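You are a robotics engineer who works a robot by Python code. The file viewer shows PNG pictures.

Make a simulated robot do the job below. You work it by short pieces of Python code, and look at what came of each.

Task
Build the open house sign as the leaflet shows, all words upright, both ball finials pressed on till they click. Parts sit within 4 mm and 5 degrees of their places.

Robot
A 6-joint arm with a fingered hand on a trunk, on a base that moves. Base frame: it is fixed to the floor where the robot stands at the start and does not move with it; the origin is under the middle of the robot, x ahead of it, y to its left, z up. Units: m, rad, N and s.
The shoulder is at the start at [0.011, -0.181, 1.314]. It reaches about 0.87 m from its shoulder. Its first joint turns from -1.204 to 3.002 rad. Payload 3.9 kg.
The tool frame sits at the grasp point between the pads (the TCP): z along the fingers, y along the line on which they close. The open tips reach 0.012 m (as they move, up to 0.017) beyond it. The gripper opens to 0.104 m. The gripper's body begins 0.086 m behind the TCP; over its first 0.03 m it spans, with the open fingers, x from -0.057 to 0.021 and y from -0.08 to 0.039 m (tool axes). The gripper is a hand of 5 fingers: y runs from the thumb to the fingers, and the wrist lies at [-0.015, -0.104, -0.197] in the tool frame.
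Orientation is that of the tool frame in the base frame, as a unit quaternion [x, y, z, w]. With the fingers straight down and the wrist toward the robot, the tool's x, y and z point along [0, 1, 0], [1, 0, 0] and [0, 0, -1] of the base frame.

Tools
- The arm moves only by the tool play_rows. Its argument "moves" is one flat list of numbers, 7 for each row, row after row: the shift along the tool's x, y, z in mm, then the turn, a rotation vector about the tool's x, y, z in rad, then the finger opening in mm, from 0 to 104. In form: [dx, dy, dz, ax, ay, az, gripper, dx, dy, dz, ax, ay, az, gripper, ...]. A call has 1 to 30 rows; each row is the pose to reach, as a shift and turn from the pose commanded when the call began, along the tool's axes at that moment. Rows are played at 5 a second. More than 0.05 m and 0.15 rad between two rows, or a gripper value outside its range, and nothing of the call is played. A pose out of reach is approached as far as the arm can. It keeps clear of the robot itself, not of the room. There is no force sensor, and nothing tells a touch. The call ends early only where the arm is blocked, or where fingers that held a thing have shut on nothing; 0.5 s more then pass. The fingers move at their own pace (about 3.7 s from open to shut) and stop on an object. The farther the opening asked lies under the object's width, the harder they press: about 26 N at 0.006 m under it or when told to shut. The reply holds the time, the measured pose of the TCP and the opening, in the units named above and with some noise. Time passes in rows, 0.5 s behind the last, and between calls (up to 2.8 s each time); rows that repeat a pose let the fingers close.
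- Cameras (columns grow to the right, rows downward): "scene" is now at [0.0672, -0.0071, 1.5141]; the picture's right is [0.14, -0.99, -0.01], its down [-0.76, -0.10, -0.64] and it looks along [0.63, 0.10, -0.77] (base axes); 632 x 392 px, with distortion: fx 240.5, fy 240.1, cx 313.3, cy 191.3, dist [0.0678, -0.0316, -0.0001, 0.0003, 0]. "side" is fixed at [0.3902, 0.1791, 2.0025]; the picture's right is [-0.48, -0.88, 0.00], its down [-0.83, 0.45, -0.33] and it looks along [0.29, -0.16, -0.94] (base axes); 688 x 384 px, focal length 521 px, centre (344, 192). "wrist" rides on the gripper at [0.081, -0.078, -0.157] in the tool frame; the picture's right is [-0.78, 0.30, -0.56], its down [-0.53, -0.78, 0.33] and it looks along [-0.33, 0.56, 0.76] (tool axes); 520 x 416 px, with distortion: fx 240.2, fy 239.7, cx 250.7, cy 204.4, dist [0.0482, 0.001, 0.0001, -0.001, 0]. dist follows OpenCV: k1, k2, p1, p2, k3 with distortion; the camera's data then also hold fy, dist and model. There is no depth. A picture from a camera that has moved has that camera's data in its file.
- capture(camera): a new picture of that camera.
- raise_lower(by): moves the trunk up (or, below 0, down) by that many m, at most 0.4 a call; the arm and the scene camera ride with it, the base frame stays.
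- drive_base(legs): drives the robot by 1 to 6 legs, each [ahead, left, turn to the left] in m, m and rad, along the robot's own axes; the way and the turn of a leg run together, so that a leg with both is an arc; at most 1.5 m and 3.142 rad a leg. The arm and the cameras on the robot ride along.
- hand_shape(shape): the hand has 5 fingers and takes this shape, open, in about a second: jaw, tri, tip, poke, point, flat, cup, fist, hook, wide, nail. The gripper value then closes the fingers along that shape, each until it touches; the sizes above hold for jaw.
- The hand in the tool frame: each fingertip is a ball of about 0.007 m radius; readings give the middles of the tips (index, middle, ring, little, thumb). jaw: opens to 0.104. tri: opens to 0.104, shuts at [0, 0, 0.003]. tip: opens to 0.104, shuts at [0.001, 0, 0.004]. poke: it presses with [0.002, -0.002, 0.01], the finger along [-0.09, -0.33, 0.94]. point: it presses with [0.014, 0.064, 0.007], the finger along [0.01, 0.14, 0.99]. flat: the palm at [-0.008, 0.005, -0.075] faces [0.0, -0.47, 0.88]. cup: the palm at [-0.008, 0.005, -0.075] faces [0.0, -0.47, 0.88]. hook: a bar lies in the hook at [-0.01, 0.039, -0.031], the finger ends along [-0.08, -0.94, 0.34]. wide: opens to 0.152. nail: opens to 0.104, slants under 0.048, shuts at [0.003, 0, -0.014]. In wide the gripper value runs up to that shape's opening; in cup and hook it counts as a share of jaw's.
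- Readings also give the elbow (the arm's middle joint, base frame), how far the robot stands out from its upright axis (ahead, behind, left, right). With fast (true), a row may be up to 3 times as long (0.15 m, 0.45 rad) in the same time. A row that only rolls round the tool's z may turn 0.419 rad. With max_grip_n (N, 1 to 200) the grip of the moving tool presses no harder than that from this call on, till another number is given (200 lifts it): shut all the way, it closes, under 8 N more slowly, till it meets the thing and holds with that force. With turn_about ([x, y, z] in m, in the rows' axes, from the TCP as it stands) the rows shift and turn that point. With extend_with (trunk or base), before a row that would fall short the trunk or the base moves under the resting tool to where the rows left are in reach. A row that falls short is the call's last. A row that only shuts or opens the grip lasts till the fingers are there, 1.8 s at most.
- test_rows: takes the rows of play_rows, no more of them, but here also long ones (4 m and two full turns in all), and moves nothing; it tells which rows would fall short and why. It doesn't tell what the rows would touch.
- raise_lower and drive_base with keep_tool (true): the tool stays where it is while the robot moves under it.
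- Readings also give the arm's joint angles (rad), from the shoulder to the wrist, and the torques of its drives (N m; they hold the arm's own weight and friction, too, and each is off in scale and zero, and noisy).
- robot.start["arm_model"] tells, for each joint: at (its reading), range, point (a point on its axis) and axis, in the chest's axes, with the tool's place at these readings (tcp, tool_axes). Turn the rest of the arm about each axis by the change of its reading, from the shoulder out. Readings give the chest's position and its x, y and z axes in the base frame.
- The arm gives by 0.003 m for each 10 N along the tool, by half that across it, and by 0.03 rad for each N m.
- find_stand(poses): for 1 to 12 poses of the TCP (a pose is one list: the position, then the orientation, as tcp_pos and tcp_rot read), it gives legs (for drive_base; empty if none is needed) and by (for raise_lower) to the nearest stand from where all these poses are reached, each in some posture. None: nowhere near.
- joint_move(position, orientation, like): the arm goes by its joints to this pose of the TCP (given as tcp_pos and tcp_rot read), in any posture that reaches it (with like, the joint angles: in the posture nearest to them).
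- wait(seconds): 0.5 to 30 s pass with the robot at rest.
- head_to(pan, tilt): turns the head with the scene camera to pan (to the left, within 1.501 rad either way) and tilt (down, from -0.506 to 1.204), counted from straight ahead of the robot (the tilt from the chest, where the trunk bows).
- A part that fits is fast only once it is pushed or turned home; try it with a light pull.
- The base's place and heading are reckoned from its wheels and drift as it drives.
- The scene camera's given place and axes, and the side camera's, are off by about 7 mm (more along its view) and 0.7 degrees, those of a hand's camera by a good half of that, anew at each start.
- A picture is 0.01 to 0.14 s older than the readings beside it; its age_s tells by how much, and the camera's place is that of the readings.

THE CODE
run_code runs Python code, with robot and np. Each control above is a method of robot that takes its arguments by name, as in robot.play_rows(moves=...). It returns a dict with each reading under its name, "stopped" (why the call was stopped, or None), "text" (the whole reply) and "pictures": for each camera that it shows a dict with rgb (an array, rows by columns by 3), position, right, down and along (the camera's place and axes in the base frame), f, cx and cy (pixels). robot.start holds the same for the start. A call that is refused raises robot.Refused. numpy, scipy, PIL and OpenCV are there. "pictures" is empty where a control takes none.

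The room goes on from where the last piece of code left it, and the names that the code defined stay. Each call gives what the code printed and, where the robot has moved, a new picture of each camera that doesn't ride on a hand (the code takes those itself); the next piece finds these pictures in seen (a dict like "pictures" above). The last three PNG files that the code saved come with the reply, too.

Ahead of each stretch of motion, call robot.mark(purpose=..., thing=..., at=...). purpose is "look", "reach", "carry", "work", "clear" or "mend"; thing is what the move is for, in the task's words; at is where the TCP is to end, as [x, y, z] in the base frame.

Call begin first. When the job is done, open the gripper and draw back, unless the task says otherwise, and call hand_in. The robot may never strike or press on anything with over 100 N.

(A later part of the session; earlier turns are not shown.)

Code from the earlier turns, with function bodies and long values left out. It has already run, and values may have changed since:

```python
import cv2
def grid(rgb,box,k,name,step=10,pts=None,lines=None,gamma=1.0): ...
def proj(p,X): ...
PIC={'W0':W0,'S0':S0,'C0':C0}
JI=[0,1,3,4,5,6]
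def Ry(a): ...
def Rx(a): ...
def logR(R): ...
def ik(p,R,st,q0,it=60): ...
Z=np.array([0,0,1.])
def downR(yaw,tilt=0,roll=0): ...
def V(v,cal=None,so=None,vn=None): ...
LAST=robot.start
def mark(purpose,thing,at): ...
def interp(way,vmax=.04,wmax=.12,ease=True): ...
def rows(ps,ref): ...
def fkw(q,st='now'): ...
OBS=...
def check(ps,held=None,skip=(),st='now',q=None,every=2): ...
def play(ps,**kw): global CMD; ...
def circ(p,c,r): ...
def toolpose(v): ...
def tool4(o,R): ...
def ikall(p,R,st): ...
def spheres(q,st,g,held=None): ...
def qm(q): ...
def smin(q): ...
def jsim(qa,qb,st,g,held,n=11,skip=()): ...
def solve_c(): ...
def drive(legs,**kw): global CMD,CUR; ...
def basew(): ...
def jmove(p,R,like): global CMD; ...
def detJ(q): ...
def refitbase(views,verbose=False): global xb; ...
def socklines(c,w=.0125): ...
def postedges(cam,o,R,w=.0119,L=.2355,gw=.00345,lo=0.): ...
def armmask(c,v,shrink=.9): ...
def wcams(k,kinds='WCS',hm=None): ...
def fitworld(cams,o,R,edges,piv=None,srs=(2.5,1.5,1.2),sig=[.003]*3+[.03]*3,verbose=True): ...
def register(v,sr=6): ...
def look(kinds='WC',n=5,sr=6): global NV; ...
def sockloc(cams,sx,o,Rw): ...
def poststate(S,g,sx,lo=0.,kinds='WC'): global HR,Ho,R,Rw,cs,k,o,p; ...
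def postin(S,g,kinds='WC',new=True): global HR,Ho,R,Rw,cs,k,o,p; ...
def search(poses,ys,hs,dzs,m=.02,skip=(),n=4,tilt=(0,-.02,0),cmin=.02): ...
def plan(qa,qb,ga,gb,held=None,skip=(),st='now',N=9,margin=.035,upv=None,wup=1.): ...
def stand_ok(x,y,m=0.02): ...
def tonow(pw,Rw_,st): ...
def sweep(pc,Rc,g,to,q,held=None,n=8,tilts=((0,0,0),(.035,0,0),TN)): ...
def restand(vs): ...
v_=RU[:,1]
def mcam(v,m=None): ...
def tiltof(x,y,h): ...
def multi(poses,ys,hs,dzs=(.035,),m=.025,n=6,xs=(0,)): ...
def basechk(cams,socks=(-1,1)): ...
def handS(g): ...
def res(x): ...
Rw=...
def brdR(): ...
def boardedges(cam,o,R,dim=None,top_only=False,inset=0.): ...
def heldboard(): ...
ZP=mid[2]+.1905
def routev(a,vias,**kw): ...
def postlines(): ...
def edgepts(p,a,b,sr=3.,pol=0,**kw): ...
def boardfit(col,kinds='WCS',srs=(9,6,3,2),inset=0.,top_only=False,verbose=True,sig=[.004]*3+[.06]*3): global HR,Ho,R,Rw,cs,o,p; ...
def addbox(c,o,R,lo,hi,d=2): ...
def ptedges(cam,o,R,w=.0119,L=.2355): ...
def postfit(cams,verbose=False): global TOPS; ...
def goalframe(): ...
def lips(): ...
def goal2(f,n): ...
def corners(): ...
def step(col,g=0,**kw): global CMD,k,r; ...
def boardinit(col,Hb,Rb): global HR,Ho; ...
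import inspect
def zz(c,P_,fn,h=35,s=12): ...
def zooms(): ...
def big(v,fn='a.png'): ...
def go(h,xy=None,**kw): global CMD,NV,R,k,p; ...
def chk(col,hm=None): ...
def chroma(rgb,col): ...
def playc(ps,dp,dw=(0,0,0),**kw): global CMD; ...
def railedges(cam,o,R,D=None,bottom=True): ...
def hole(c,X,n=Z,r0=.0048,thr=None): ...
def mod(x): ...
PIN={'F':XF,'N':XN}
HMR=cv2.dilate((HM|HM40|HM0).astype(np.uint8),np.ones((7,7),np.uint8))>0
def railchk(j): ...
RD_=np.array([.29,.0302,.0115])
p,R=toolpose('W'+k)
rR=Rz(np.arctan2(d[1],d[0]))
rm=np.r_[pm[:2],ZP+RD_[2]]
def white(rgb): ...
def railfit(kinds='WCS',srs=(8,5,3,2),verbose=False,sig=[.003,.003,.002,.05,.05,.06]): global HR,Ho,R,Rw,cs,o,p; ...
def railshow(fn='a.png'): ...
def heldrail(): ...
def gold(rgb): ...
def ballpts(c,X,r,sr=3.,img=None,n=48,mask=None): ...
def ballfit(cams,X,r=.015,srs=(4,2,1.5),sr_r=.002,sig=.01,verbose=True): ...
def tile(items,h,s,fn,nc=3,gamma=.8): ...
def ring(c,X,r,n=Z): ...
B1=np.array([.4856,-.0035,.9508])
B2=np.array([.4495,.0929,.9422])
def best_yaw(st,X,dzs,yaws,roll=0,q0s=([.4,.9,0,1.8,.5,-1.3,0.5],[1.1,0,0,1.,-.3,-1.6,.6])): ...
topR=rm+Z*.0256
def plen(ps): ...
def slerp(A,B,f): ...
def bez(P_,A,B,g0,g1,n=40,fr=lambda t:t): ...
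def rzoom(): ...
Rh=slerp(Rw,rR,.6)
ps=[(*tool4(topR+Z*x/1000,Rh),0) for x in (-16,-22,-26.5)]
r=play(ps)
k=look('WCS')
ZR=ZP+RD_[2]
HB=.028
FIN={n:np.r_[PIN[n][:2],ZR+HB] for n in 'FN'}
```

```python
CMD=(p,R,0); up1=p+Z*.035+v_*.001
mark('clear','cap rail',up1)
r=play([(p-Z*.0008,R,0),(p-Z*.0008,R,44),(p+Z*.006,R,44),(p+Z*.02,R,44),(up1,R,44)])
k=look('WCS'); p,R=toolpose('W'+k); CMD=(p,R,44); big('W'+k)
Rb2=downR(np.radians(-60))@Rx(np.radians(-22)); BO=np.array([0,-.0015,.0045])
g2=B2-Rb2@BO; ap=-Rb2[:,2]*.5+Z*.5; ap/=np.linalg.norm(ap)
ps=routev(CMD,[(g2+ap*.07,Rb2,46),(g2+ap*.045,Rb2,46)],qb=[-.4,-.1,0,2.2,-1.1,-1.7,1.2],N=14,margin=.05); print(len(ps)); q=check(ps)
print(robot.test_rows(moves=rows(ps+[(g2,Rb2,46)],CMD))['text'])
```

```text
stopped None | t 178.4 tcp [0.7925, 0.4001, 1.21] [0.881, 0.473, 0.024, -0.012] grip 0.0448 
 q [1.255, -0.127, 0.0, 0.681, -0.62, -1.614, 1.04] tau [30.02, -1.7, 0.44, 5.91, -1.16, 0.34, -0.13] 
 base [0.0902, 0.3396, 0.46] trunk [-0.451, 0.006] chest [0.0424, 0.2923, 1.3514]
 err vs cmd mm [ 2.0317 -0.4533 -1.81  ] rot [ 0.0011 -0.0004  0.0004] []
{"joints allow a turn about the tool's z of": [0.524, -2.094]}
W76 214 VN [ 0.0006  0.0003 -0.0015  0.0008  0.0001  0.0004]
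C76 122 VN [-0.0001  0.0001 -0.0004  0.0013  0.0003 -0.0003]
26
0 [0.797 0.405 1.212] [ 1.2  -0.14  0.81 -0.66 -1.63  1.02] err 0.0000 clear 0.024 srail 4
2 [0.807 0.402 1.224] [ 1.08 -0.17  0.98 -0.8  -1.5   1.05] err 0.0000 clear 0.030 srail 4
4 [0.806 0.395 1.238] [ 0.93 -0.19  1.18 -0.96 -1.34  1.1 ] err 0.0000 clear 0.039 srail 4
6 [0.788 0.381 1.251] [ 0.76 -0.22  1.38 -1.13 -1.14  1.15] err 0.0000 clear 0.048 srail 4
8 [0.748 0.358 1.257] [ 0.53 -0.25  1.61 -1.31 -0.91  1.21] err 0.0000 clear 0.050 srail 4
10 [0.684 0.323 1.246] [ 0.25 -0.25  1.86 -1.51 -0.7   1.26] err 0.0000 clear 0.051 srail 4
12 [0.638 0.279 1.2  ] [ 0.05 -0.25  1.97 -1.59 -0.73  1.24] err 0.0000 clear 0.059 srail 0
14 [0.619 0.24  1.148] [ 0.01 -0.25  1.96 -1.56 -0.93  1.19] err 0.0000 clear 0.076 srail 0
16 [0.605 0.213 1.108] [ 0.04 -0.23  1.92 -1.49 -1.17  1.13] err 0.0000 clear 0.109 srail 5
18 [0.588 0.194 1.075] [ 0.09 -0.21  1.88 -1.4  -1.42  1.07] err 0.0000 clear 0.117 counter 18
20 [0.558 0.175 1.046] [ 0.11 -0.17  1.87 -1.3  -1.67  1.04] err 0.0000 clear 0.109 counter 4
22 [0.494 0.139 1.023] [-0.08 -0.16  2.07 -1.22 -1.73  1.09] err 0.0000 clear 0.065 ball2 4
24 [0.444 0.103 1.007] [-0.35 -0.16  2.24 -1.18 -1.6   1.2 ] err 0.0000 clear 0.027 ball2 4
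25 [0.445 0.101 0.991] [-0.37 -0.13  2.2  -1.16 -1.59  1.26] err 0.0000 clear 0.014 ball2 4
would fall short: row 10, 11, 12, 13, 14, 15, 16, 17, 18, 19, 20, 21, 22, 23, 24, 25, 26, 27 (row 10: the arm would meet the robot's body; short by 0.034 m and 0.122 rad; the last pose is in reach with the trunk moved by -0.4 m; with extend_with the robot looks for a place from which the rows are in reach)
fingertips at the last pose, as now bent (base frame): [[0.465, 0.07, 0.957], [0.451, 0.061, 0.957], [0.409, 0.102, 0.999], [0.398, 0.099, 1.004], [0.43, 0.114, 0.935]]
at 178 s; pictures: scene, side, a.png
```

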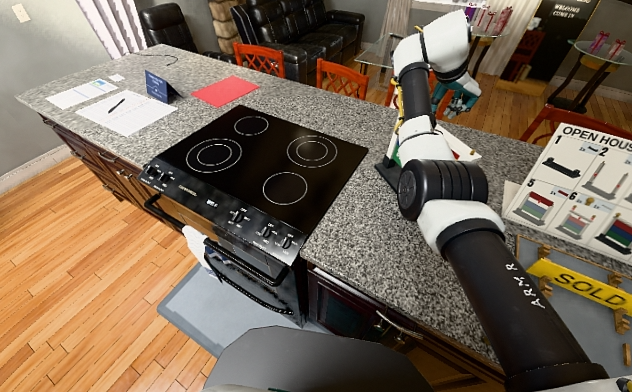

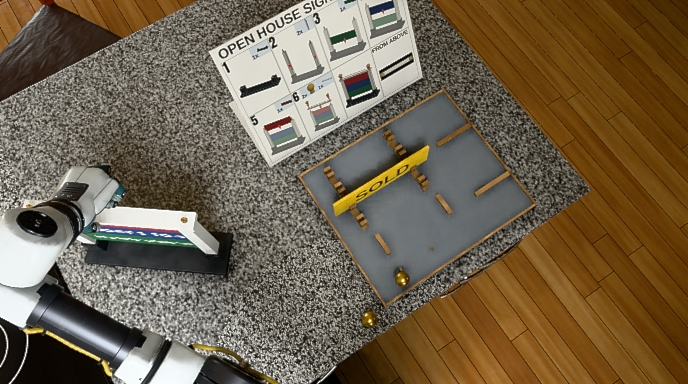

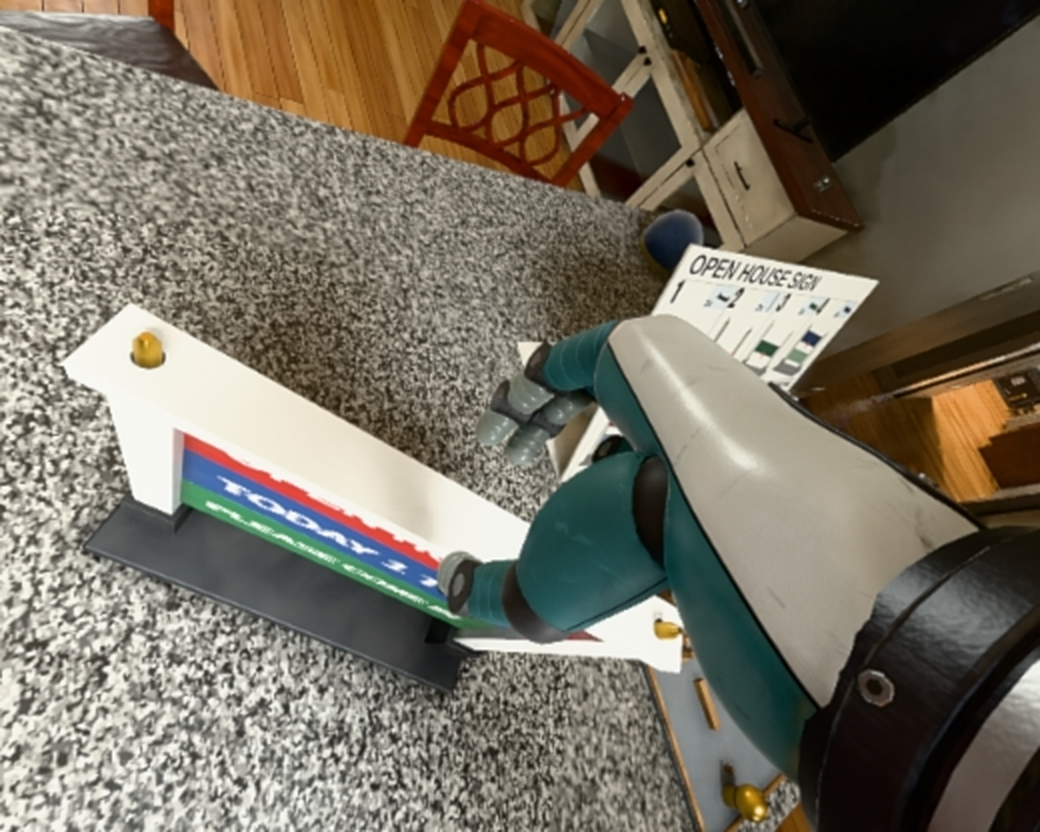

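```python
def ori(yw,roll,tl=0): return downR(np.radians(yw))@Ry(np.radians(tl))@Rx(np.radians(roll))
def tryball(B,yw,roll,tl):
    Rt=ori(yw,roll,tl); g=B-Rt@BO; ap=-Rt[:,2]*.5+Z*.5; ap/=np.linalg.norm(ap)
    q,e,_=ik(g,Rt,'now',[-.3,.3,0,2.2,-.8,-1.5,1.2]); q2,e2,_=ik(g+ap*.045,Rt,'now',q)
    if max(e,e2)>5e-4: return None
    sc=min(qm(q),qm(q2))
    if sc<.1: return None
    way=bez([CMD[0],CMD[0]+np.array([-.1,-.02,.08]),g+ap*.14+np.array([.12,.03,0]),g+ap*.045],CMD[1],Rt,44,46)
    ps=interp(way,vmax=.045,wmax=.14)+[(g+ap*.02,Rt,46),(g,Rt,46)]
    t=robot.test_rows(moves=rows(ps,CMD))['text'].split('\n')[0]
    return sc,q,len(ps),t
for n,B in (('b2',B2),('b1',B1)):
  for roll in (-22,-32):
    for tl in (0,15,30):
      for yw in (-70,-60,-50,-40,-30):
        a=tryball(B,yw,roll,tl)
        if a: print(n,roll,tl,yw,'%.2f'%a[0],np.round(a[1][JI],2),a[2],a[3][:40],a[3][a[3].find('('):][:60])
```

```text
b2 -22 0 -70 0.25 [-0.32 -0.07  2.01 -1.12 -1.71  1.49] 16 would fall short: row 11, 12, 13, 14, 15 (row 11: the arm would meet the robot's body; short by 0.02 
b2 -22 0 -60 0.27 [-0.42 -0.07  2.08 -1.1  -1.55  1.42] 16 would fall short: row 9, 10, 11, 12, 13, (row 9: the arm would meet the robot's body; short by 0.037 
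b2 -22 0 -50 0.24 [-0.52 -0.05  2.15 -1.06 -1.39  1.36] 16 would fall short: row 8, 9, 10, 11, 12,  (row 8: the arm would meet the robot's body; short by 0.008 
b2 -22 0 -40 0.17 [-0.62  0.01  2.2  -0.99 -1.25  1.32] 16 would fall short: row 9, 10, 11, 12, 13, (row 9: the arm would meet the robot's body; short by 0.036 
b2 -22 0 -30 0.11 [-0.72  0.11  2.25 -0.91 -1.12  1.31] 16 would fall short: row 10, 11, 12, 13, 14 (row 10: the arm would meet the robot's body; short by 0.032
b2 -22 15 -70 0.24 [-0.45 -0.09  2.07 -1.14 -1.53  1.77] 16 would fall short: row 7, 8, 9, 10, 11, 1 (row 7: the arm would meet the robot's body; short by 0.006 
b2 -22 15 -60 0.24 [-0.55 -0.06  2.13 -1.1  -1.37  1.72] 16 would fall short: row 7, 8, 9, 10, 11, 1 (row 7: the arm would meet the robot's body; short by 0.004 
b2 -22 15 -50 0.18 [-0.65  0.01  2.19 -1.03 -1.23  1.69] 16 would fall short: row 8, 9, 10, 11, 12,  (row 8: the arm would meet the robot's body; short by 0.03 m
b2 -22 15 -40 0.13 [-0.76  0.12  2.22 -0.96 -1.1   1.7 ] 16 would fall short: row 10, 11, 12, 13, 14 (row 10: the arm would meet the robot's body; short by 0.043
b2 -22 15 -30 0.11 [-0.87  0.29  2.24 -0.9  -0.99  1.77] 16 would fall short: row 10, 11, 12, 13, 14 (row 10: joint 3 at its end (1 is at the shoulder); short by
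b2 -22 30 -70 0.22 [-0.57 -0.09  2.07 -1.2  -1.35  2.11] 16 would fall short: row 6, 7, 8, 9, 10, 11 (row 6: the arm would meet the robot's body; short by 0.02 m
b2 -22 30 -60 0.23 [-0.68 -0.02  2.13 -1.15 -1.2   2.09] 16 would fall short: row 6, 7, 8, 9, 10, 11 (row 6: the arm would meet the robot's body; short by 0.007 
b2 -22 30 -50 0.19 [-0.78  0.09  2.16 -1.09 -1.07  2.11] 16 would fall short: row 7, 8, 9, 10, 11, 1 (row 7: the arm would meet the robot's body; short by 0.018 
b2 -22 30 -40 0.17 [-0.89  0.25  2.18 -1.04 -0.96  2.18] 17 would fall short: row 10, 11, 12, 13, 14 (row 10: the arm would meet the robot's body; short by 0.023
b2 -32 0 -70 0.22 [-0.33 -0.11  1.89 -1.33 -1.65  1.59] 16 would fall short: row 7, 8, 9, 10, 11, 1 (row 7: the arm would meet the robot's body; short by 0.027 
b2 -32 0 -60 0.20 [-0.44 -0.11  1.97 -1.32 -1.46  1.55] 16 would fall short: row 6, 7, 8, 9, 10, 11 (row 6: the arm would meet the robot's body; short by 0.004 
b2 -32 0 -50 0.22 [-0.55 -0.09  2.04 -1.3  -1.29  1.53] 16 would fall short: row 6, 7, 8, 9, 10, 11 (row 6: the arm would meet the robot's body; short by 0.014 
b2 -32 0 -40 0.27 [-0.66 -0.03  2.09 -1.26 -1.14  1.53] 16 would fall short: row 6, 7, 8, 9, 10, 11 (row 6: the arm would meet the robot's body; short by 0.018 
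b2 -32 0 -30 0.23 [-0.76  0.08  2.13 -1.21 -1.    1.55] 16 would fall short: row 6, 7, 8, 9, 10, 11 (row 6: the arm would meet the robot's body; short by 0.015 
b2 -32 15 -70 0.19 [-0.43 -0.12  1.94 -1.35 -1.53  1.88] 16 would fall short: row 6, 7, 8, 9, 10, 11 (row 6: the arm would meet the robot's body; short by 0.026 
b2 -32 15 -60 0.20 [-0.54 -0.1   2.   -1.33 -1.35  1.86] 16 would fall short: row 6, 7, 8, 9, 10, 11 (row 6: the arm would meet the robot's body; short by 0.03 m
b2 -32 15 -50 0.26 [-0.65 -0.05  2.06 -1.3  -1.19  1.86] 16 would fall short: row 6, 7, 8, 9, 10, 11 (row 6: the arm would meet the robot's body; short by 0.031 
b2 -32 15 -40 0.25 [-0.75  0.05  2.1  -1.25 -1.05  1.89] 16 would fall short: row 6, 7, 8, 9, 10, 11 (row 6: the arm would meet the robot's body; short by 0.024 
b2 -32 15 -30 0.23 [-0.86  0.2   2.12 -1.22 -0.94  1.96] 16 would fall short: row 6, 7, 8, 9, 10, 11 (row 6: the arm would meet the robot's body; short by 0.007 
b2 -32 30 -70 0.18 [-0.51 -0.12  1.94 -1.4  -1.42  2.21] 16 would fall short: row 5, 6, 7, 8, 9, 10, (row 5: the arm would meet the robot's body; short by 0.01 m
b2 -32 30 -60 0.23 [-0.62 -0.08  2.   -1.38 -1.25  2.21] 16 would fall short: row 5, 6, 7, 8, 9, 10, (row 5: the arm would meet the robot's body; short by 0.007 
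b2 -32 30 -50 0.31 [-0.73  0.01  2.04 -1.34 -1.1   2.24] 16 would fall short: row 6, 7, 8, 9, 10, 11 (row 6: the arm would meet the robot's body; short by 0.045 
b2 -32 30 -40 0.24 [-0.83  0.14  2.07 -1.31 -0.99  2.3 ] 16 would fall short: row 6, 7, 8, 9, 10, 11 (row 6: the arm would meet the robot's body; short by 0.03 m
b2 -32 30 -30 0.12 [-0.93  0.32  2.07 -1.3  -0.9   2.42] 17 would fall short: row 7, 8, 9, 10, 11, 1 (row 7: the arm would meet the robot's body; short by 0.008 
b1 -22 0 -60 0.15 [-0.53  0.47  2.13 -0.63 -1.72  1.66] 17 would fall short: row 8, 9, 10, 11 (row  (row 8: joint 5 at its end (1 is at the shoulder); short by 
b1 -22 0 -50 0.18 [-0.67  0.57  2.18 -0.59 -1.59  1.7 ] 17 would fall short: row 9, 13, 14, 15 (row (row 9: joint 5 at its end (1 is at the shoulder); short by 
b1 -22 15 -70 0.17 [-0.55  0.43  2.11 -0.69 -1.71  1.98] 17 would fall short: row 10, 11 (row 10: jo (row 10: joint 5 at its end (1 is at the shoulder); short by
b1 -22 15 -60 0.19 [-0.69  0.54  2.17 -0.64 -1.57  2.03] 17 would fall short: row 12, 13, 14 (row 12 (row 12: joint 3 at its end (1 is at the shoulder); short by
b1 -22 30 -70 0.24 [-0.68  0.44  2.11 -0.78 -1.54  2.32] 17 every row is in reach h
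b1 -22 30 -60 0.20 [-0.83  0.58  2.14 -0.74 -1.41  2.42] 17 would fall short: row 11, 12, 13, 14, 15 (row 11: joint 3 at its end (1 is at the shoulder); short by
b1 -32 0 -70 0.16 [-0.39  0.3   1.94 -0.93 -1.77  1.66] 17 every row is in reach h
b1 -32 0 -60 0.29 [-0.51  0.34  2.02 -0.92 -1.63  1.66] 17 every row is in reach h
b1 -32 0 -50 0.29 [-0.64  0.42  2.07 -0.89 -1.48  1.7 ] 17 every row is in reach h
b1 -32 0 -40 0.24 [-0.79  0.54  2.11 -0.87 -1.36  1.79] 17 every row is in reach h
b1 -32 15 -70 0.25 [-0.49  0.3   1.98 -0.95 -1.67  1.96] 17 every row is in reach h
b1 -32 15 -60 0.32 [-0.62  0.37  2.04 -0.93 -1.53  1.99] 17 every row is in reach h
b1 -32 15 -50 0.27 [-0.76  0.48  2.08 -0.9  -1.39  2.07] 17 every row is in reach h
b1 -32 15 -40 0.11 [-0.91  0.65  2.1  -0.89 -1.28  2.21] 17 would fall short: row 11, 12, 13, 14, 15 (row 11: joint 3 at its end (1 is at the shoulder); short by
b1 -32 30 -70 0.37 [-0.58  0.31  1.98 -1.01 -1.56  2.29] 17 every row is in reach h
b1 -32 30 -60 0.32 [-0.71  0.4   2.03 -0.98 -1.43  2.35] 17 every row is in reach h
b1 -32 30 -50 0.20 [-0.85  0.53  2.05 -0.97 -1.3   2.46] 17 would fall short: row 12, 13 (row 12: jo (row 12: joint 3 at its end (1 is at the shoulder); short by
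at 178 s; pictures: scene, side
```

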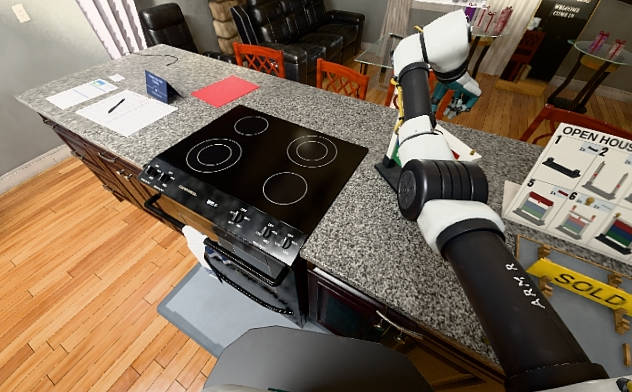

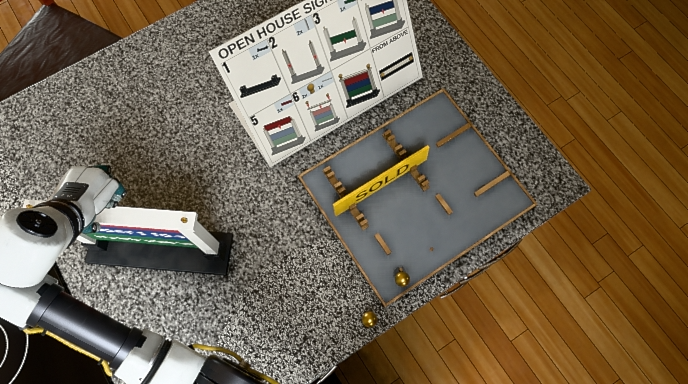

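```python
import re
qn,_,_=ik(CMD[0],CMD[1],'now',LAST['joint angles'])
for q1,q4 in ((.6,1.8),(.3,2.),(0,2.1),(-.3,2.15),(-.55,2.2),(-.8,2.25)):
    qa=np.array([q1,.4,0,q4,-.7,-1.5,1.2]); Q=[qn+f*(qa-qn) for f in np.linspace(0,1,11)[1:]]; q2s=np.arange(.36,-.34,-.04)
    for x in q2s: qq=qa.copy(); qq[1]=x; Q.append(qq)
    t=robot.test_rows(moves=rows([(*fkw(q,'now'),44) for q in Q],CMD))['text'].split('\n')[0]
    m=re.search(r'\(row (\d+): ([^;]*)',t); print(q1,q4,(int(m.group(1)),np.round(Q[int(m.group(1))-1][1],2),m.group(2)) if m else t)
for roll in (5,0,-5,-10,-15):
  for tl in (-15,0,15):
    s=f'r{roll} t{tl}'
    for yw in (-70,-60,-50,-40,-30):
        Rt=ori(yw,roll,tl); g=B2-Rt@BO; q,e,_=ik(g,Rt,'now',[-.3,.3,0,2.2,-.8,-1.5,1.2]); q2,e2,_=ik(g+Z*.035,Rt,'now',q)
        s+=f' | {yw}: '+('--' if max(e,e2)>5e-4 else f'{min(qm(q),qm(q2)):.2f} q2 {min(q[1],q2[1]):.2f} q4 {q2[3]:.2f} q6 {q[5]:.2f}')
    print(s)
```

```text
0.6 1.8 (27, np.float64(-0.28), "the arm would meet the robot's body")
0.3 2.0 (25, np.float64(-0.2), "the arm would meet the robot's body")
0 2.1 (21, np.float64(-0.04), "the arm would meet the robot's body")
-0.3 2.15 (20, np.float64(0.0), "the arm would meet the robot's body")
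-0.55 2.2 (20, np.float64(0.0), "the arm would meet the robot's body")
-0.8 2.25 (21, np.float64(-0.04), "the arm would meet the robot's body")
r5 t-15 | -70: -- | -60: -- | -50: -- | -40: -- | -30: 0.03 q2 0.28 q4 2.37 q6 -1.85
r5 t0 | -70: -- | -60: -- | -50: 0.04 q2 0.41 q4 2.46 q6 -1.84 | -40: 0.01 q2 0.52 q4 2.50 q6 -1.73 | -30: --
r5 t15 | -70: 0.04 q2 0.33 q4 2.47 q6 -1.74 | -60: -- | -50: -- | -40: -- | -30: --
r0 t-15 | -70: -- | -60: -- | -50: -- | -40: 0.04 q2 0.17 q4 2.31 q6 -1.85 | -30: 0.14 q2 0.20 q4 2.37 q6 -1.74
r0 t0 | -70: -- | -60: -- | -50: 0.09 q2 0.28 q4 2.42 q6 -1.78 | -40: 0.04 q2 0.36 q4 2.47 q6 -1.67 | -30: 0.00 q2 0.50 q4 2.51 q6 -1.55
r0 t15 | -70: 0.09 q2 0.20 q4 2.42 q6 -1.71 | -60: 0.04 q2 0.30 q4 2.47 q6 -1.60 | -50: 0.00 q2 0.45 q4 2.51 q6 -1.48 | -40: -- | -30: --
r-5 t-15 | -70: -- | -60: -- | -50: 0.05 q2 0.10 q4 2.23 q6 -1.86 | -40: 0.16 q2 0.10 q4 2.30 q6 -1.74 | -30: 0.15 q2 0.13 q4 2.36 q6 -1.62
r-5 t0 | -70: -- | -60: 0.09 q2 0.13 q4 2.32 q6 -1.81 | -50: 0.13 q2 0.17 q4 2.38 q6 -1.69 | -40: 0.07 q2 0.25 q4 2.44 q6 -1.58 | -30: 0.03 q2 0.37 q4 2.49 q6 -1.47
r-5 t15 | -70: 0.15 q2 0.10 q4 2.37 q6 -1.66 | -60: 0.09 q2 0.17 q4 2.42 q6 -1.55 | -50: 0.04 q2 0.29 q4 2.47 q6 -1.44 | -40: 0.01 q2 0.47 q4 2.50 q6 -1.31 | -30: --
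r-10 t-15 | -70: -- | -60: 0.03 q2 0.05 q4 2.14 q6 -1.90 | -50: 0.16 q2 0.03 q4 2.21 q6 -1.76 | -40: 0.23 q2 0.04 q4 2.28 q6 -1.62 | -30: 0.16 q2 0.07 q4 2.35 q6 -1.50
r-10 t0 | -70: 0.06 q2 0.05 q4 2.22 q6 -1.86 | -60: 0.19 q2 0.05 q4 2.29 q6 -1.72 | -50: 0.16 q2 0.09 q4 2.35 q6 -1.60 | -40: 0.10 q2 0.15 q4 2.41 q6 -1.48 | -30: 0.06 q2 0.26 q4 2.46 q6 -1.37
r-10 t15 | -70: 0.20 q2 0.02 q4 2.31 q6 -1.61 | -60: 0.14 q2 0.08 q4 2.37 q6 -1.49 | -50: 0.09 q2 0.17 q4 2.42 q6 -1.37 | -40: 0.05 q2 0.33 q4 2.46 q6 -1.25 | -30: 0.04 q2 0.56 q4 2.47 q6 -1.13
r-15 t-15 | -70: -- | -60: 0.13 q2 -0.01 q4 2.12 q6 -1.81 | -50: 0.28 q2 -0.02 q4 2.19 q6 -1.66 | -40: 0.25 q2 -0.01 q4 2.26 q6 -1.51 | -30: 0.18 q2 0.02 q4 2.33 q6 -1.37
r-15 t0 | -70: 0.14 q2 -0.01 q4 2.17 q6 -1.79 | -60: 0.27 q2 -0.01 q4 2.24 q6 -1.64 | -50: 0.20 q2 0.02 q4 2.31 q6 -1.50 | -40: 0.14 q2 0.08 q4 2.37 q6 -1.38 | -30: 0.09 q2 0.19 q4 2.42 q6 -1.26
r-15 t15 | -70: 0.26 q2 -0.04 q4 2.25 q6 -1.57 | -60: 0.19 q2 0.00 q4 2.32 q6 -1.43 | -50: 0.14 q2 0.09 q4 2.38 q6 -1.30 | -40: 0.10 q2 0.22 q4 2.42 q6 -1.19 | -30: 0.08 q2 0.41 q4 2.43 q6 -1.07
at 178 s; pictures: scene, side
```

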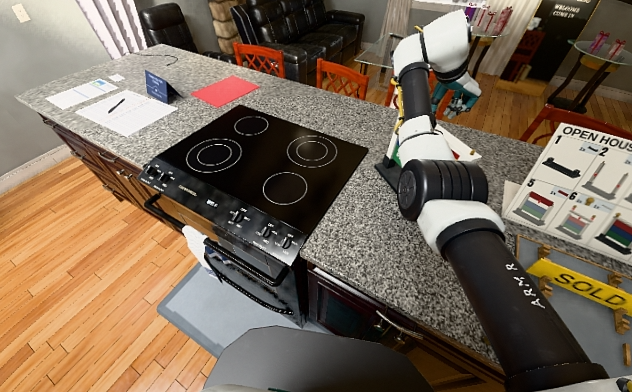

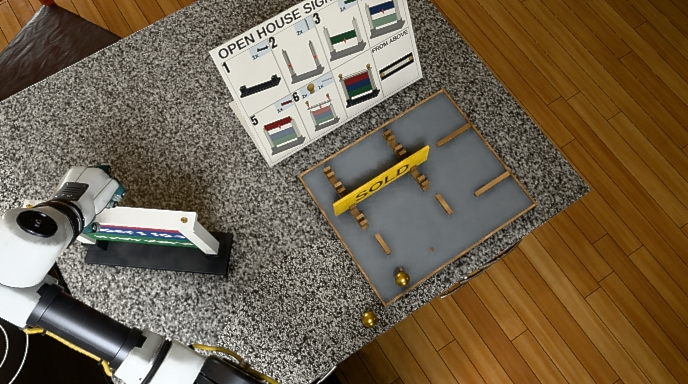

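```python
src=inspect.getsource(plan).replace("if upv is not None:","r.append([max(0,np.interp(q[0],[-.8,-.3,0,.3,.6,1.],[.02,.04,.01,-.14,-.24,-.4])+.1-q[1])*10])\n            if upv is not None:"); exec(src)
Rb2=ori(-50,-9); g2=B2-Rb2@BO
ps=routev(CMD,[(g2+Z*.055+np.array([.012,-.003,0]),Rb2,46),(g2+Z*.036,Rb2,46)],qb=[-.4,.1,0,2.3,-.8,-1.7,1.2],N=14,margin=.05,upv=Rb2.T@Z,wup=.5); print(len(ps),plen(ps)); q=check(ps,every=1)
print(robot.test_rows(moves=rows(ps+[(g2,Rb2,46),(g2+Z*.04,Rb2,46)],CMD))['text'])
for yw in range(-20,81,20):
    sc,_,q=best_yaw('now',FIN['N']+Z*.004,(-.01,.04),[yw],-9,q0s=([1.1,0,0,1.,-.3,-1.6,.6],)); print(yw,round(sc,2),np.round(q[JI],2))
```

```text
20 0.6760928944375845
0 [0.791 0.398 1.214] [ 1.17 -0.13  0.9  -0.63 -1.66  0.96] err 0.0000 clear 0.027 srail 4
1 [0.782 0.383 1.223] [ 1.06 -0.12  1.13 -0.62 -1.67  0.88] err 0.0000 clear 0.034 srail 4
2 [0.763 0.362 1.233] [ 0.94 -0.11  1.41 -0.61 -1.67  0.78] err 0.0000 clear 0.043 srail 4
3 [0.738 0.337 1.241] [ 0.82 -0.1   1.66 -0.59 -1.66  0.7 ] err 0.0001 clear 0.050 srail 4
4 [0.712 0.309 1.243] [ 0.71 -0.09  1.88 -0.59 -1.65  0.63] err 0.0000 clear 0.046 pinN 4
5 [0.688 0.28  1.235] [ 0.6  -0.06  2.04 -0.58 -1.63  0.59] err 0.0000 clear 0.049 srail 4
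6 [0.67  0.255 1.213] [ 0.48 -0.03  2.13 -0.59 -1.6   0.58] err 0.0000 clear 0.050 pinN 0
7 [0.661 0.238 1.179] [ 0.38  0.    2.15 -0.6  -1.57  0.59] err 0.0000 clear 0.048 srail 0
8 [0.657 0.228 1.142] [ 0.31  0.02  2.11 -0.6  -1.54  0.63] err 0.0000 clear 0.058 srail 5
9 [0.657 0.221 1.104] [ 0.26  0.04  2.05 -0.62 -1.52  0.68] err 0.0000 clear 0.071 postN 0
10 [0.658 0.215 1.066] [ 0.22  0.05  1.97 -0.63 -1.5   0.76] err 0.0000 clear 0.072 srail 11
11 [0.657 0.208 1.028] [ 0.19  0.06  1.88 -0.65 -1.49  0.85] err 0.0000 clear 0.083 postN 11
12 [0.646 0.194 0.994] [ 0.15  0.07  1.83 -0.67 -1.5   0.96] err 0.0000 clear 0.063 counter 4
13 [0.618 0.172 0.981] [ 0.07  0.09  1.88 -0.67 -1.56  1.04] err 0.0000 clear 0.050 counter 4
14 [0.585 0.152 0.983] [-0.02  0.11  2.   -0.67 -1.62  1.08] err 0.0000 clear 0.052 counter 4
15 [0.552 0.134 0.989] [-0.11  0.13  2.12 -0.66 -1.68  1.11] err 0.0000 clear 0.059 counter 4
16 [0.518 0.116 0.995] [-0.21  0.15  2.23 -0.66 -1.73  1.13] err 0.0000 clear 0.044 ball2 4
17 [0.483 0.1   1.   ] [-0.3   0.17  2.33 -0.66 -1.79  1.16] err 0.0000 clear 0.023 ball2 4
18 [0.458 0.09  0.996] [-0.38  0.16  2.38 -0.67 -1.79  1.17] err 0.0000 clear 0.016 ball2 4
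19 [0.45  0.092 0.983] [-0.42  0.12  2.36 -0.71 -1.73  1.19] err 0.0000 clear 0.006 ball2 4
every row is in reach
fingertips at the last pose, as now bent (base frame): [[0.469, 0.072, 0.99], [0.457, 0.061, 0.99], [0.416, 0.086, 1.044], [0.406, 0.08, 1.05], [0.425, 0.113, 0.982]]
-20 0.16 [ 0.92 -0.06  1.59 -0.65 -1.85  0.44]
0 0.14 [ 0.88  0.04  1.74 -0.31 -1.87  0.22]
20 0.11 [ 0.86  0.2   1.82  0.11 -1.89  0.09]
40 0.14 [ 0.85  0.36  1.81  0.55 -1.87 -0.04]
60 0.16 [ 0.9   0.47  1.7   0.9  -1.85 -0.26]
80 0.08 [ 1.01  0.49  1.48  1.12 -1.93 -0.56]
at 178 s; pictures: scene, side
```

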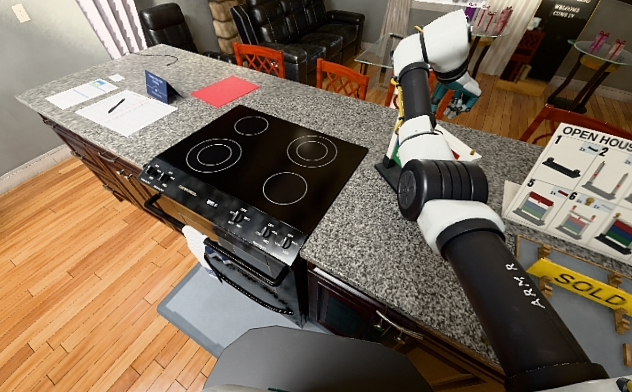

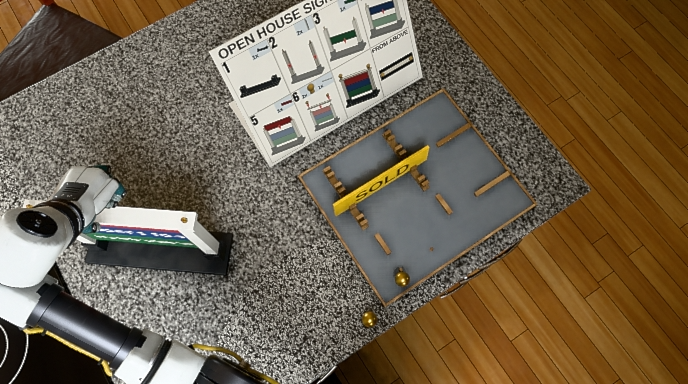

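```python
src2=src.replace("max_nfev=30","max_nfev=80").replace("np.diff(Pp,axis=0).ravel()*2,np.diff(Pp,2,axis=0).ravel()*4","np.diff(Pp,axis=0).ravel()*5,np.diff(Pp,2,axis=0).ravel()*16").replace("sm=min(.05,smin(qa),smin(qb))","sm=min(.05,smin(qa)*.9,smin(qb)*.9)"); exec(src2)
OBS['ball2']=(B2-Z*.007,np.eye(3),np.array([.013,.013,.022])); OBS['ball1']=(B1-Z*.007,np.eye(3),np.array([.013,.013,.022]))
ps=routev(CMD,[(g2+Z*.055+np.array([.012,-.003,0]),Rb2,46),(g2+Z*.036,Rb2,46)],qb=[-.4,.1,0,2.3,-.8,-1.7,1.2],N=14,margin=.05,upv=Rb2.T@Z,wup=.3); print(len(ps),plen(ps)); q=check(ps,every=1)
print(robot.test_rows(moves=rows(ps+[(g2,Rb2,46),(g2+Z*.04,Rb2,46)],CMD))['text'])
```

```text
17 0.5752419741623843
0 [0.786 0.395 1.216] [ 1.19 -0.14  0.85 -0.67 -1.69  0.98] err 0.0001 clear 0.030 srail 4
1 [0.769 0.374 1.229] [ 1.13 -0.14  1.   -0.74 -1.76  0.91] err 0.0000 clear 0.042 srail 4
2 [0.746 0.347 1.241] [ 1.05 -0.15  1.2  -0.82 -1.82  0.83] err 0.0000 clear 0.053 srail 4
3 [0.723 0.318 1.246] [ 0.97 -0.14  1.39 -0.89 -1.85  0.76] err 0.0000 clear 0.050 pinN 1
4 [0.699 0.289 1.242] [ 0.87 -0.13  1.57 -0.94 -1.86  0.71] err 0.0000 clear 0.049 pinN 4
5 [0.677 0.262 1.228] [ 0.77 -0.12  1.72 -0.96 -1.86  0.68] err 0.0000 clear 0.053 srail 4
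6 [0.656 0.238 1.209] [ 0.67 -0.1   1.85 -0.95 -1.86  0.66] err 0.0000 clear 0.067 srail 0
7 [0.636 0.216 1.186] [ 0.56 -0.07  1.96 -0.93 -1.86  0.67] err 0.0000 clear 0.089 srail 0
8 [0.616 0.196 1.162] [ 0.45 -0.04  2.06 -0.91 -1.86  0.69] err 0.0000 clear 0.112 counter 17
9 [0.595 0.177 1.137] [ 0.33 -0.    2.14 -0.87 -1.86  0.73] err 0.0000 clear 0.111 counter 17
10 [0.573 0.159 1.113] [ 0.21  0.04  2.21 -0.83 -1.86  0.78] err 0.0000 clear 0.121 counter 17
11 [0.551 0.142 1.088] [ 0.09  0.07  2.27 -0.79 -1.86  0.85] err 0.0000 clear 0.128 counter 18
12 [0.527 0.127 1.063] [-0.04  0.11  2.32 -0.75 -1.85  0.93] err 0.0000 clear 0.107 ball2 4
13 [0.503 0.112 1.039] [-0.16  0.14  2.35 -0.72 -1.84  1.02] err 0.0000 clear 0.073 ball2 4
14 [0.477 0.098 1.016] [-0.29  0.16  2.37 -0.68 -1.83  1.11] err 0.0000 clear 0.044 ball2 4
15 [0.458 0.09  0.995] [-0.38  0.16  2.38 -0.67 -1.79  1.17] err 0.0000 clear 0.023 ball2 4
16 [0.45  0.092 0.983] [-0.42  0.12  2.36 -0.71 -1.73  1.19] err 0.0000 clear 0.013 ball2 4
every row is in reach
fingertips at the last pose, as now bent (base frame): [[0.469, 0.072, 0.99], [0.457, 0.061, 0.99], [0.416, 0.086, 1.044], [0.406, 0.08, 1.05], [0.425, 0.113, 0.982]]
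at 178 s; pictures: scene, side
```

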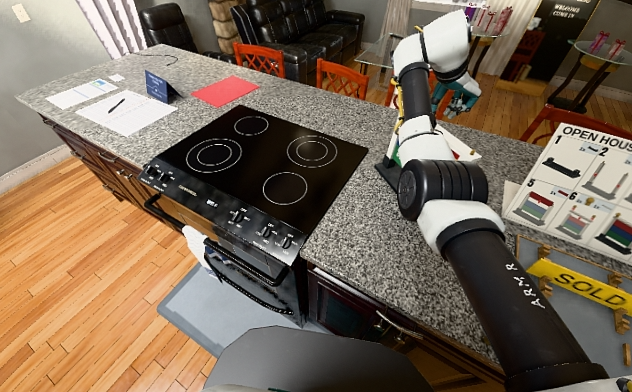

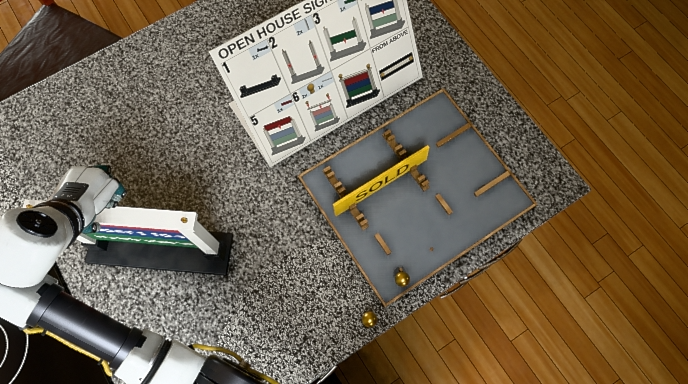

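```python
mark('reach','ball finial',g2)
r=play(ps); print(r['fingertips'])
k=look('WCS'); p,R=toolpose('W'+k); print((p-CMD[0])*1000,logR(R@Rb2.T)); big('W'+k)
x=ballfit([mcam('W'+k,HMR)]+[mcam(v) for v in ('C47','C66','S58')],B2,r=.0149,sr_r=.0002,srs=(6,3,2))
x=ballfit([mcam('W'+k,HMR)]+[mcam(v) for v in ('W17','W22','W21')],B2,r=.0149,sr_r=.0002,srs=(3,2))
grid(PIC['C'+k]['rgb'],(360,90,490,250),6,'b.png',step=0)
```

```text
stopped None | t 182.2 tcp [0.4455, 0.093, 0.9851] [0.938, 0.339, 0.025, 0.069] grip 0.0447 
 q [-0.374, 0.086, 0.0, 2.335, -0.723, -1.744, 1.154] tau [2.92, 1.93, 0.37, 5.5, -1.08, 0.2, -0.2] 
 base [0.0902, 0.3397, 0.46] trunk [-0.451, 0.006] chest [0.0379, 0.2903, 1.3517]
 err vs cmd mm [-2.0196  5.8538  1.0642] rot [ 0.008   0.0073 -0.0068] []
{"joints allow a turn about the tool's z of": [0.349, -0.349]}
[[0.0076, 0.0289, 0.0038], [-0.0087, 0.0299, 0.0039], [-0.0243, -0.007, -0.056], [-0.0358, -0.0081, -0.0618], [0.0002, -0.0304, 0.0031]]
W77 31 VN [ 0.001   0.0006 -0.0016 -0.0009 -0.0016  0.0032]
C77 172 VN [-0.0004 -0.     -0.0004  0.0011  0.0005 -0.0006]
[-3.0689  5.3675  2.4809] [ 0.0082  0.0061 -0.0066]
ball [0.4505 0.0925 0.9393 0.0144] [(18, 1.07), (48, 0.2), (48, 0.3), (48, 0.41)]
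ball [0.4519 0.0931 0.9401 0.014 ] [(18, 0.98), (45, 0.54), (42, 0.5), (43, 0.66)]
at 182 s; pictures: scene, side, a.png, b.png
```

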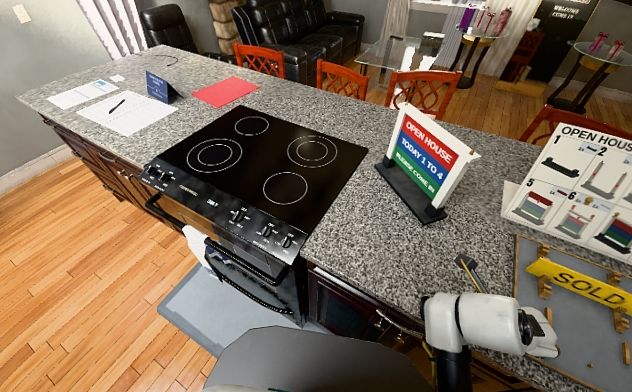

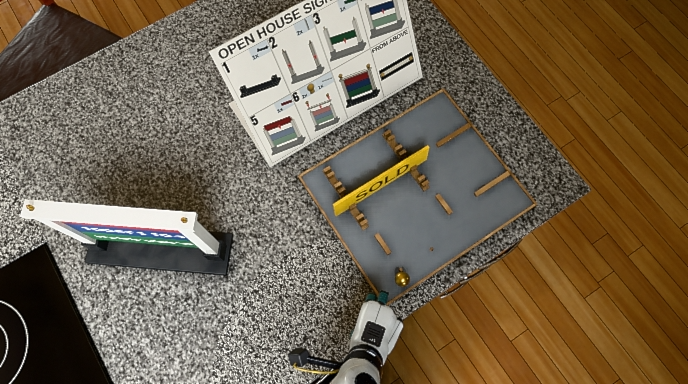

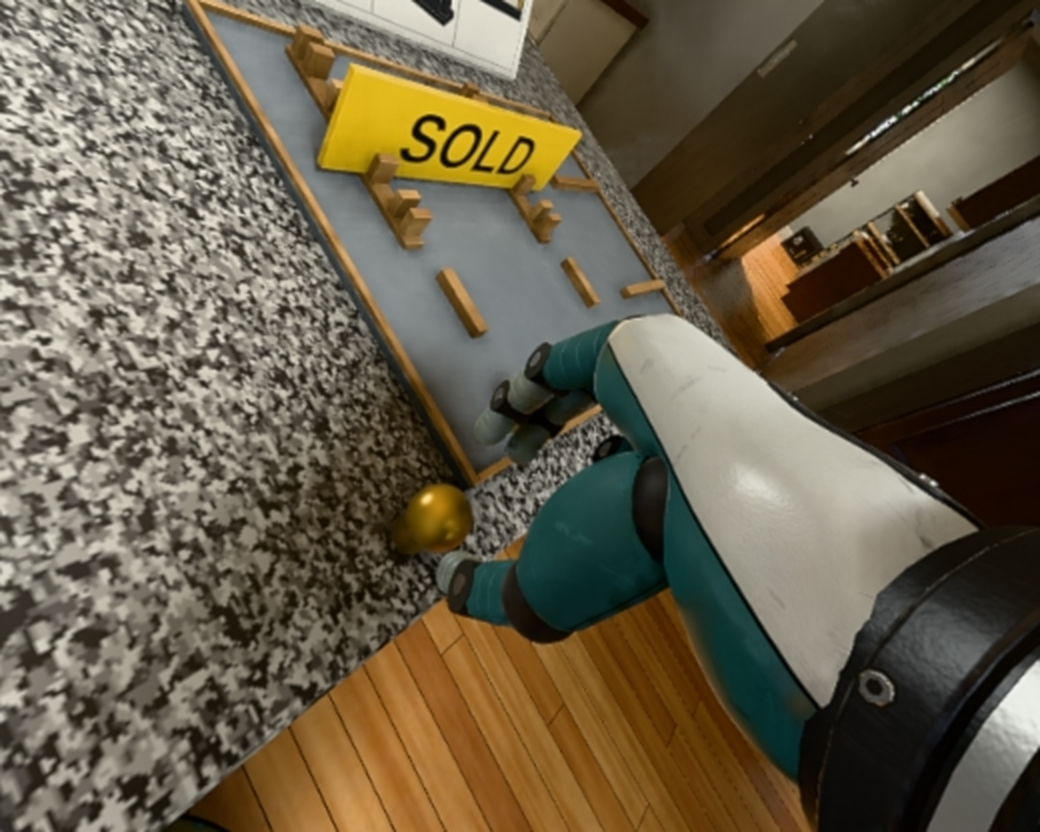

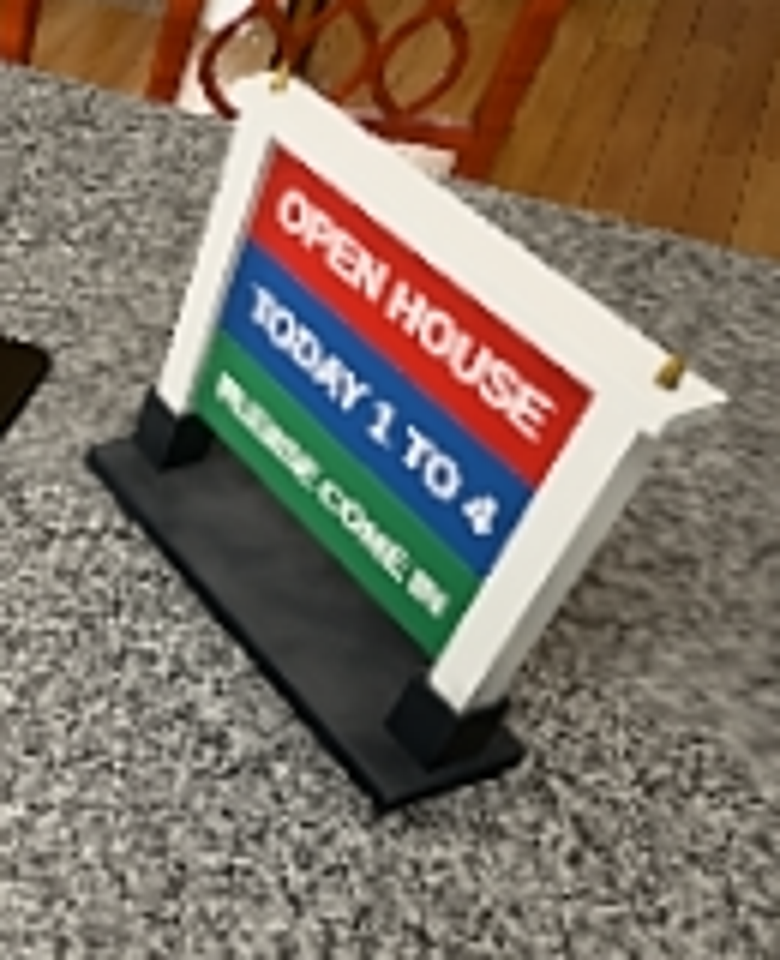

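```python
def finlines(c,X,a=Z,r=.015,rn=.0098,h=None):
    h=HB if h is None else h
    s=np.cross(a,X-c['position']); s/=np.linalg.norm(s)
    return [circ(c,X,r),ring(c,X-a*h,rn,a)]+[proj(c,np.array([X-a*.012+sg*s*rn,X-a*h+sg*s*rn])) for sg in (-1,1)]
def neckmask(c,X,a=Z,base=None):
    m=np.zeros(c['rgb'].shape[:2],np.uint8); P_=np.r_[ring(c,X-a*.011,.0105,a),ring(c,X-a*.03,.0105,a)]
    cv2.fillConvexPoly(m,cv2.convexHull(P_.round().astype(np.int32)),1); c=dict(c); c['mask']=(m>0) if base is None else (m>0)|base; return c
def gold(rgb):
    a=rgb.astype(np.float32); return (a[...,0]-a[...,2])/(a[...,0]+a[...,2]+120)*330
HM44=np.zeros_like(HMR); HM44[274:,216:]=True; HM44[:236,234:]=True
cams=[neckmask(V('W'+k),B2,base=HM44)]+[neckmask(V(v),B2) for v in ('W17','W22','W19','C66','S58')]
x=ballfit(cams,B2,r=.015,sr_r=.001,srs=(4,2,2))
tile([(c,x[:3]-Z*.005,finlines(c,x[:3],r=x[3])) for c in cams],30,7,'a.png',gamma=.6)
x=ballfit(cams[:1]+cams[-2:],B2,r=.015,sr_r=.001,srs=(4,2,2))
tile([(cams[0],x[:3]-Z*.005,finlines(cams[0],x[:3],r=x[3])),(cams[0],x[:3]-Z*.005,None)],30,11,'b.png',nc=2,gamma=.5)
cams1=[neckmask(V(v),B1) for v in ('W66','W69','W67','W25','W17','W16','W22')]
x1=ballfit(cams1,B1,r=.015,sr_r=.001,srs=(4,2,2))
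```

```text
ball [0.4496 0.0941 0.9433 0.0151] [(27, 0.4), (26, 0.42), (35, 0.4), (33, 0.23), (20, 0.46), None]
ball [0.45   0.0938 0.9432 0.015 ] [(27, 0.29), (19, 0.45), (19, 0.09)]
ball [ 0.4859 -0.0038  0.9511  0.0147] [(47, 0.09), (47, 0.11), (29, 0.15), (34, 0.43), (34, 0.36), (33, 0.3), (35, 0.72)]
at 182 s; pictures: a.png, b.png
```

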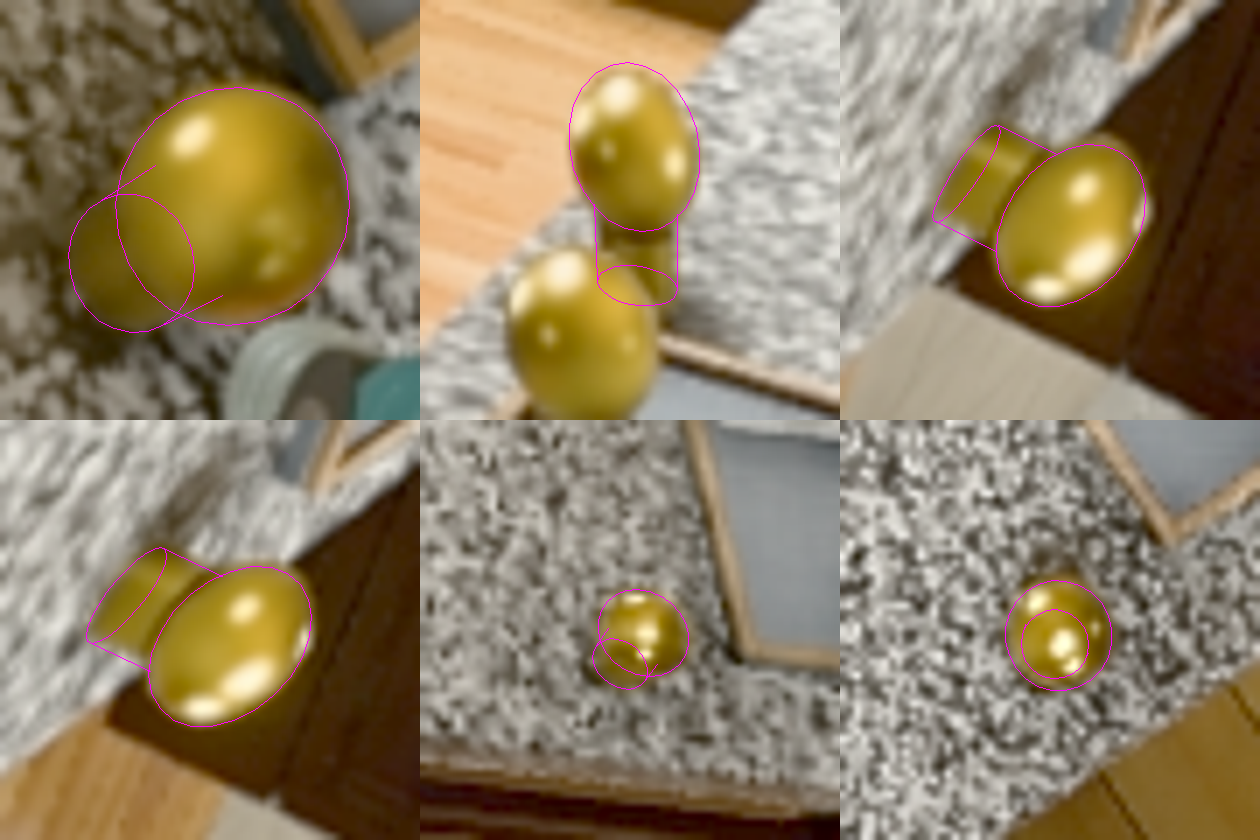

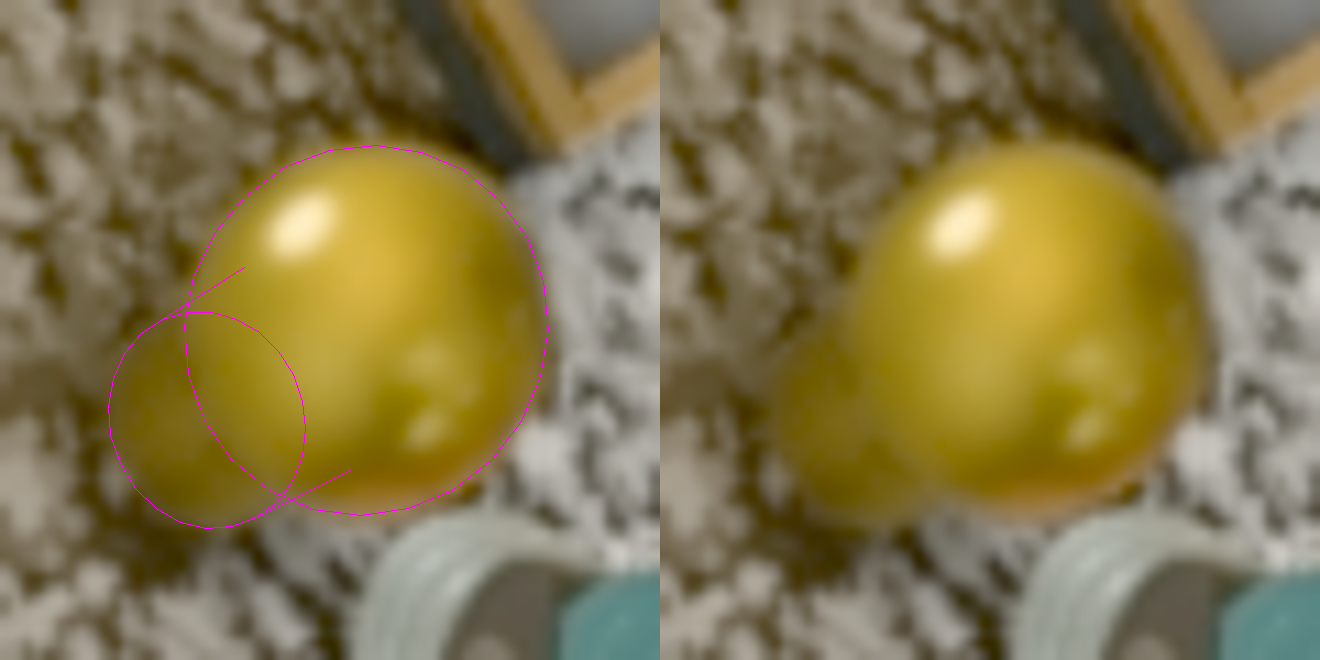

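```python
B2=np.array([.4499,.0939,.9432]); B1=np.array([.4859,-.0038,.9511]); HB=.029; BO=np.array([0,-.0005,.0033])
FIN={n:np.r_[PIN[n][:2],ZR+HB] for n in 'FN'}
g2=B2-Rb2@BO; CMD=(p,R,46)
ps=[(g2+Z*z,Rb2,46) for z in (.03,.017,.005,0)]
t_=robot.test_rows(moves=rows(ps,CMD))['text']; assert t_.startswith('every')
r=play(ps); print([r['fingertips'][i] for i in (0,1,4)])
k=look('WC'); p,R=toolpose('W'+k); print('ball in tool',R.T@(B2-p)*1000)
def ballW(X,a=Z,base=None,sigz=.0003,srs=(4,2,2)):
    """ball by the hand camera alone, its height taken as known"""
    c=neckmask(V('W'+k),X,a,base); x=ballfit([c],X,r=.0149,sr_r=.0003,srs=srs,sig=.002)
    d=x[:3]-c['position']; X2=c['position']+d*(X[2]-c['position'][2])/d[2]
    tile([(c,X2-Z*.005,finlines(c,X2,a)),(c,X2-Z*.005,None)],40,8,'b.png',nc=2,gamma=.6); return X2
X=ballW(B2,base=HM44); print('seen',R.T@(X-p)*1000)
```

```text
stopped None | t 183.4 tcp [0.4481, 0.0873, 0.9461] [0.936, 0.343, 0.027, 0.072] grip 0.0447 
 q [-0.431, 0.099, 0.0, 2.231, -0.709, -1.623, 1.262] tau [2.29, 1.64, 0.53, 6.11, -1.26, 0.22, -0.11] 
 base [0.0902, 0.3396, 0.46] trunk [-0.451, 0.006] chest [0.0384, 0.29, 1.3513]
 err vs cmd mm [ 0.6475 -1.4589 -1.5973] rot [0.0033 0.002  0.0022] []
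{"joints allow a turn about the tool's z of": [0.524, -0.698]}
[[0.0076, 0.0289, 0.0038], [-0.0087, 0.0299, 0.0039], [0.0002, -0.0304, 0.0031]]
W78 28 VN [ 0.0002  0.0002 -0.001   0.001   0.0002  0.0015]
C78 181 VN [-0.0003 -0.0002 -0.0003  0.001   0.0004 -0.0003]
ball in tool [ 0.0516 -1.8285  2.7846]
ball [0.4497 0.0935 0.943  0.0148] [(20, 0.21)]
seen [-0.2888 -1.795   2.7903]
at 183 s; pictures: scene, side, b.png
```

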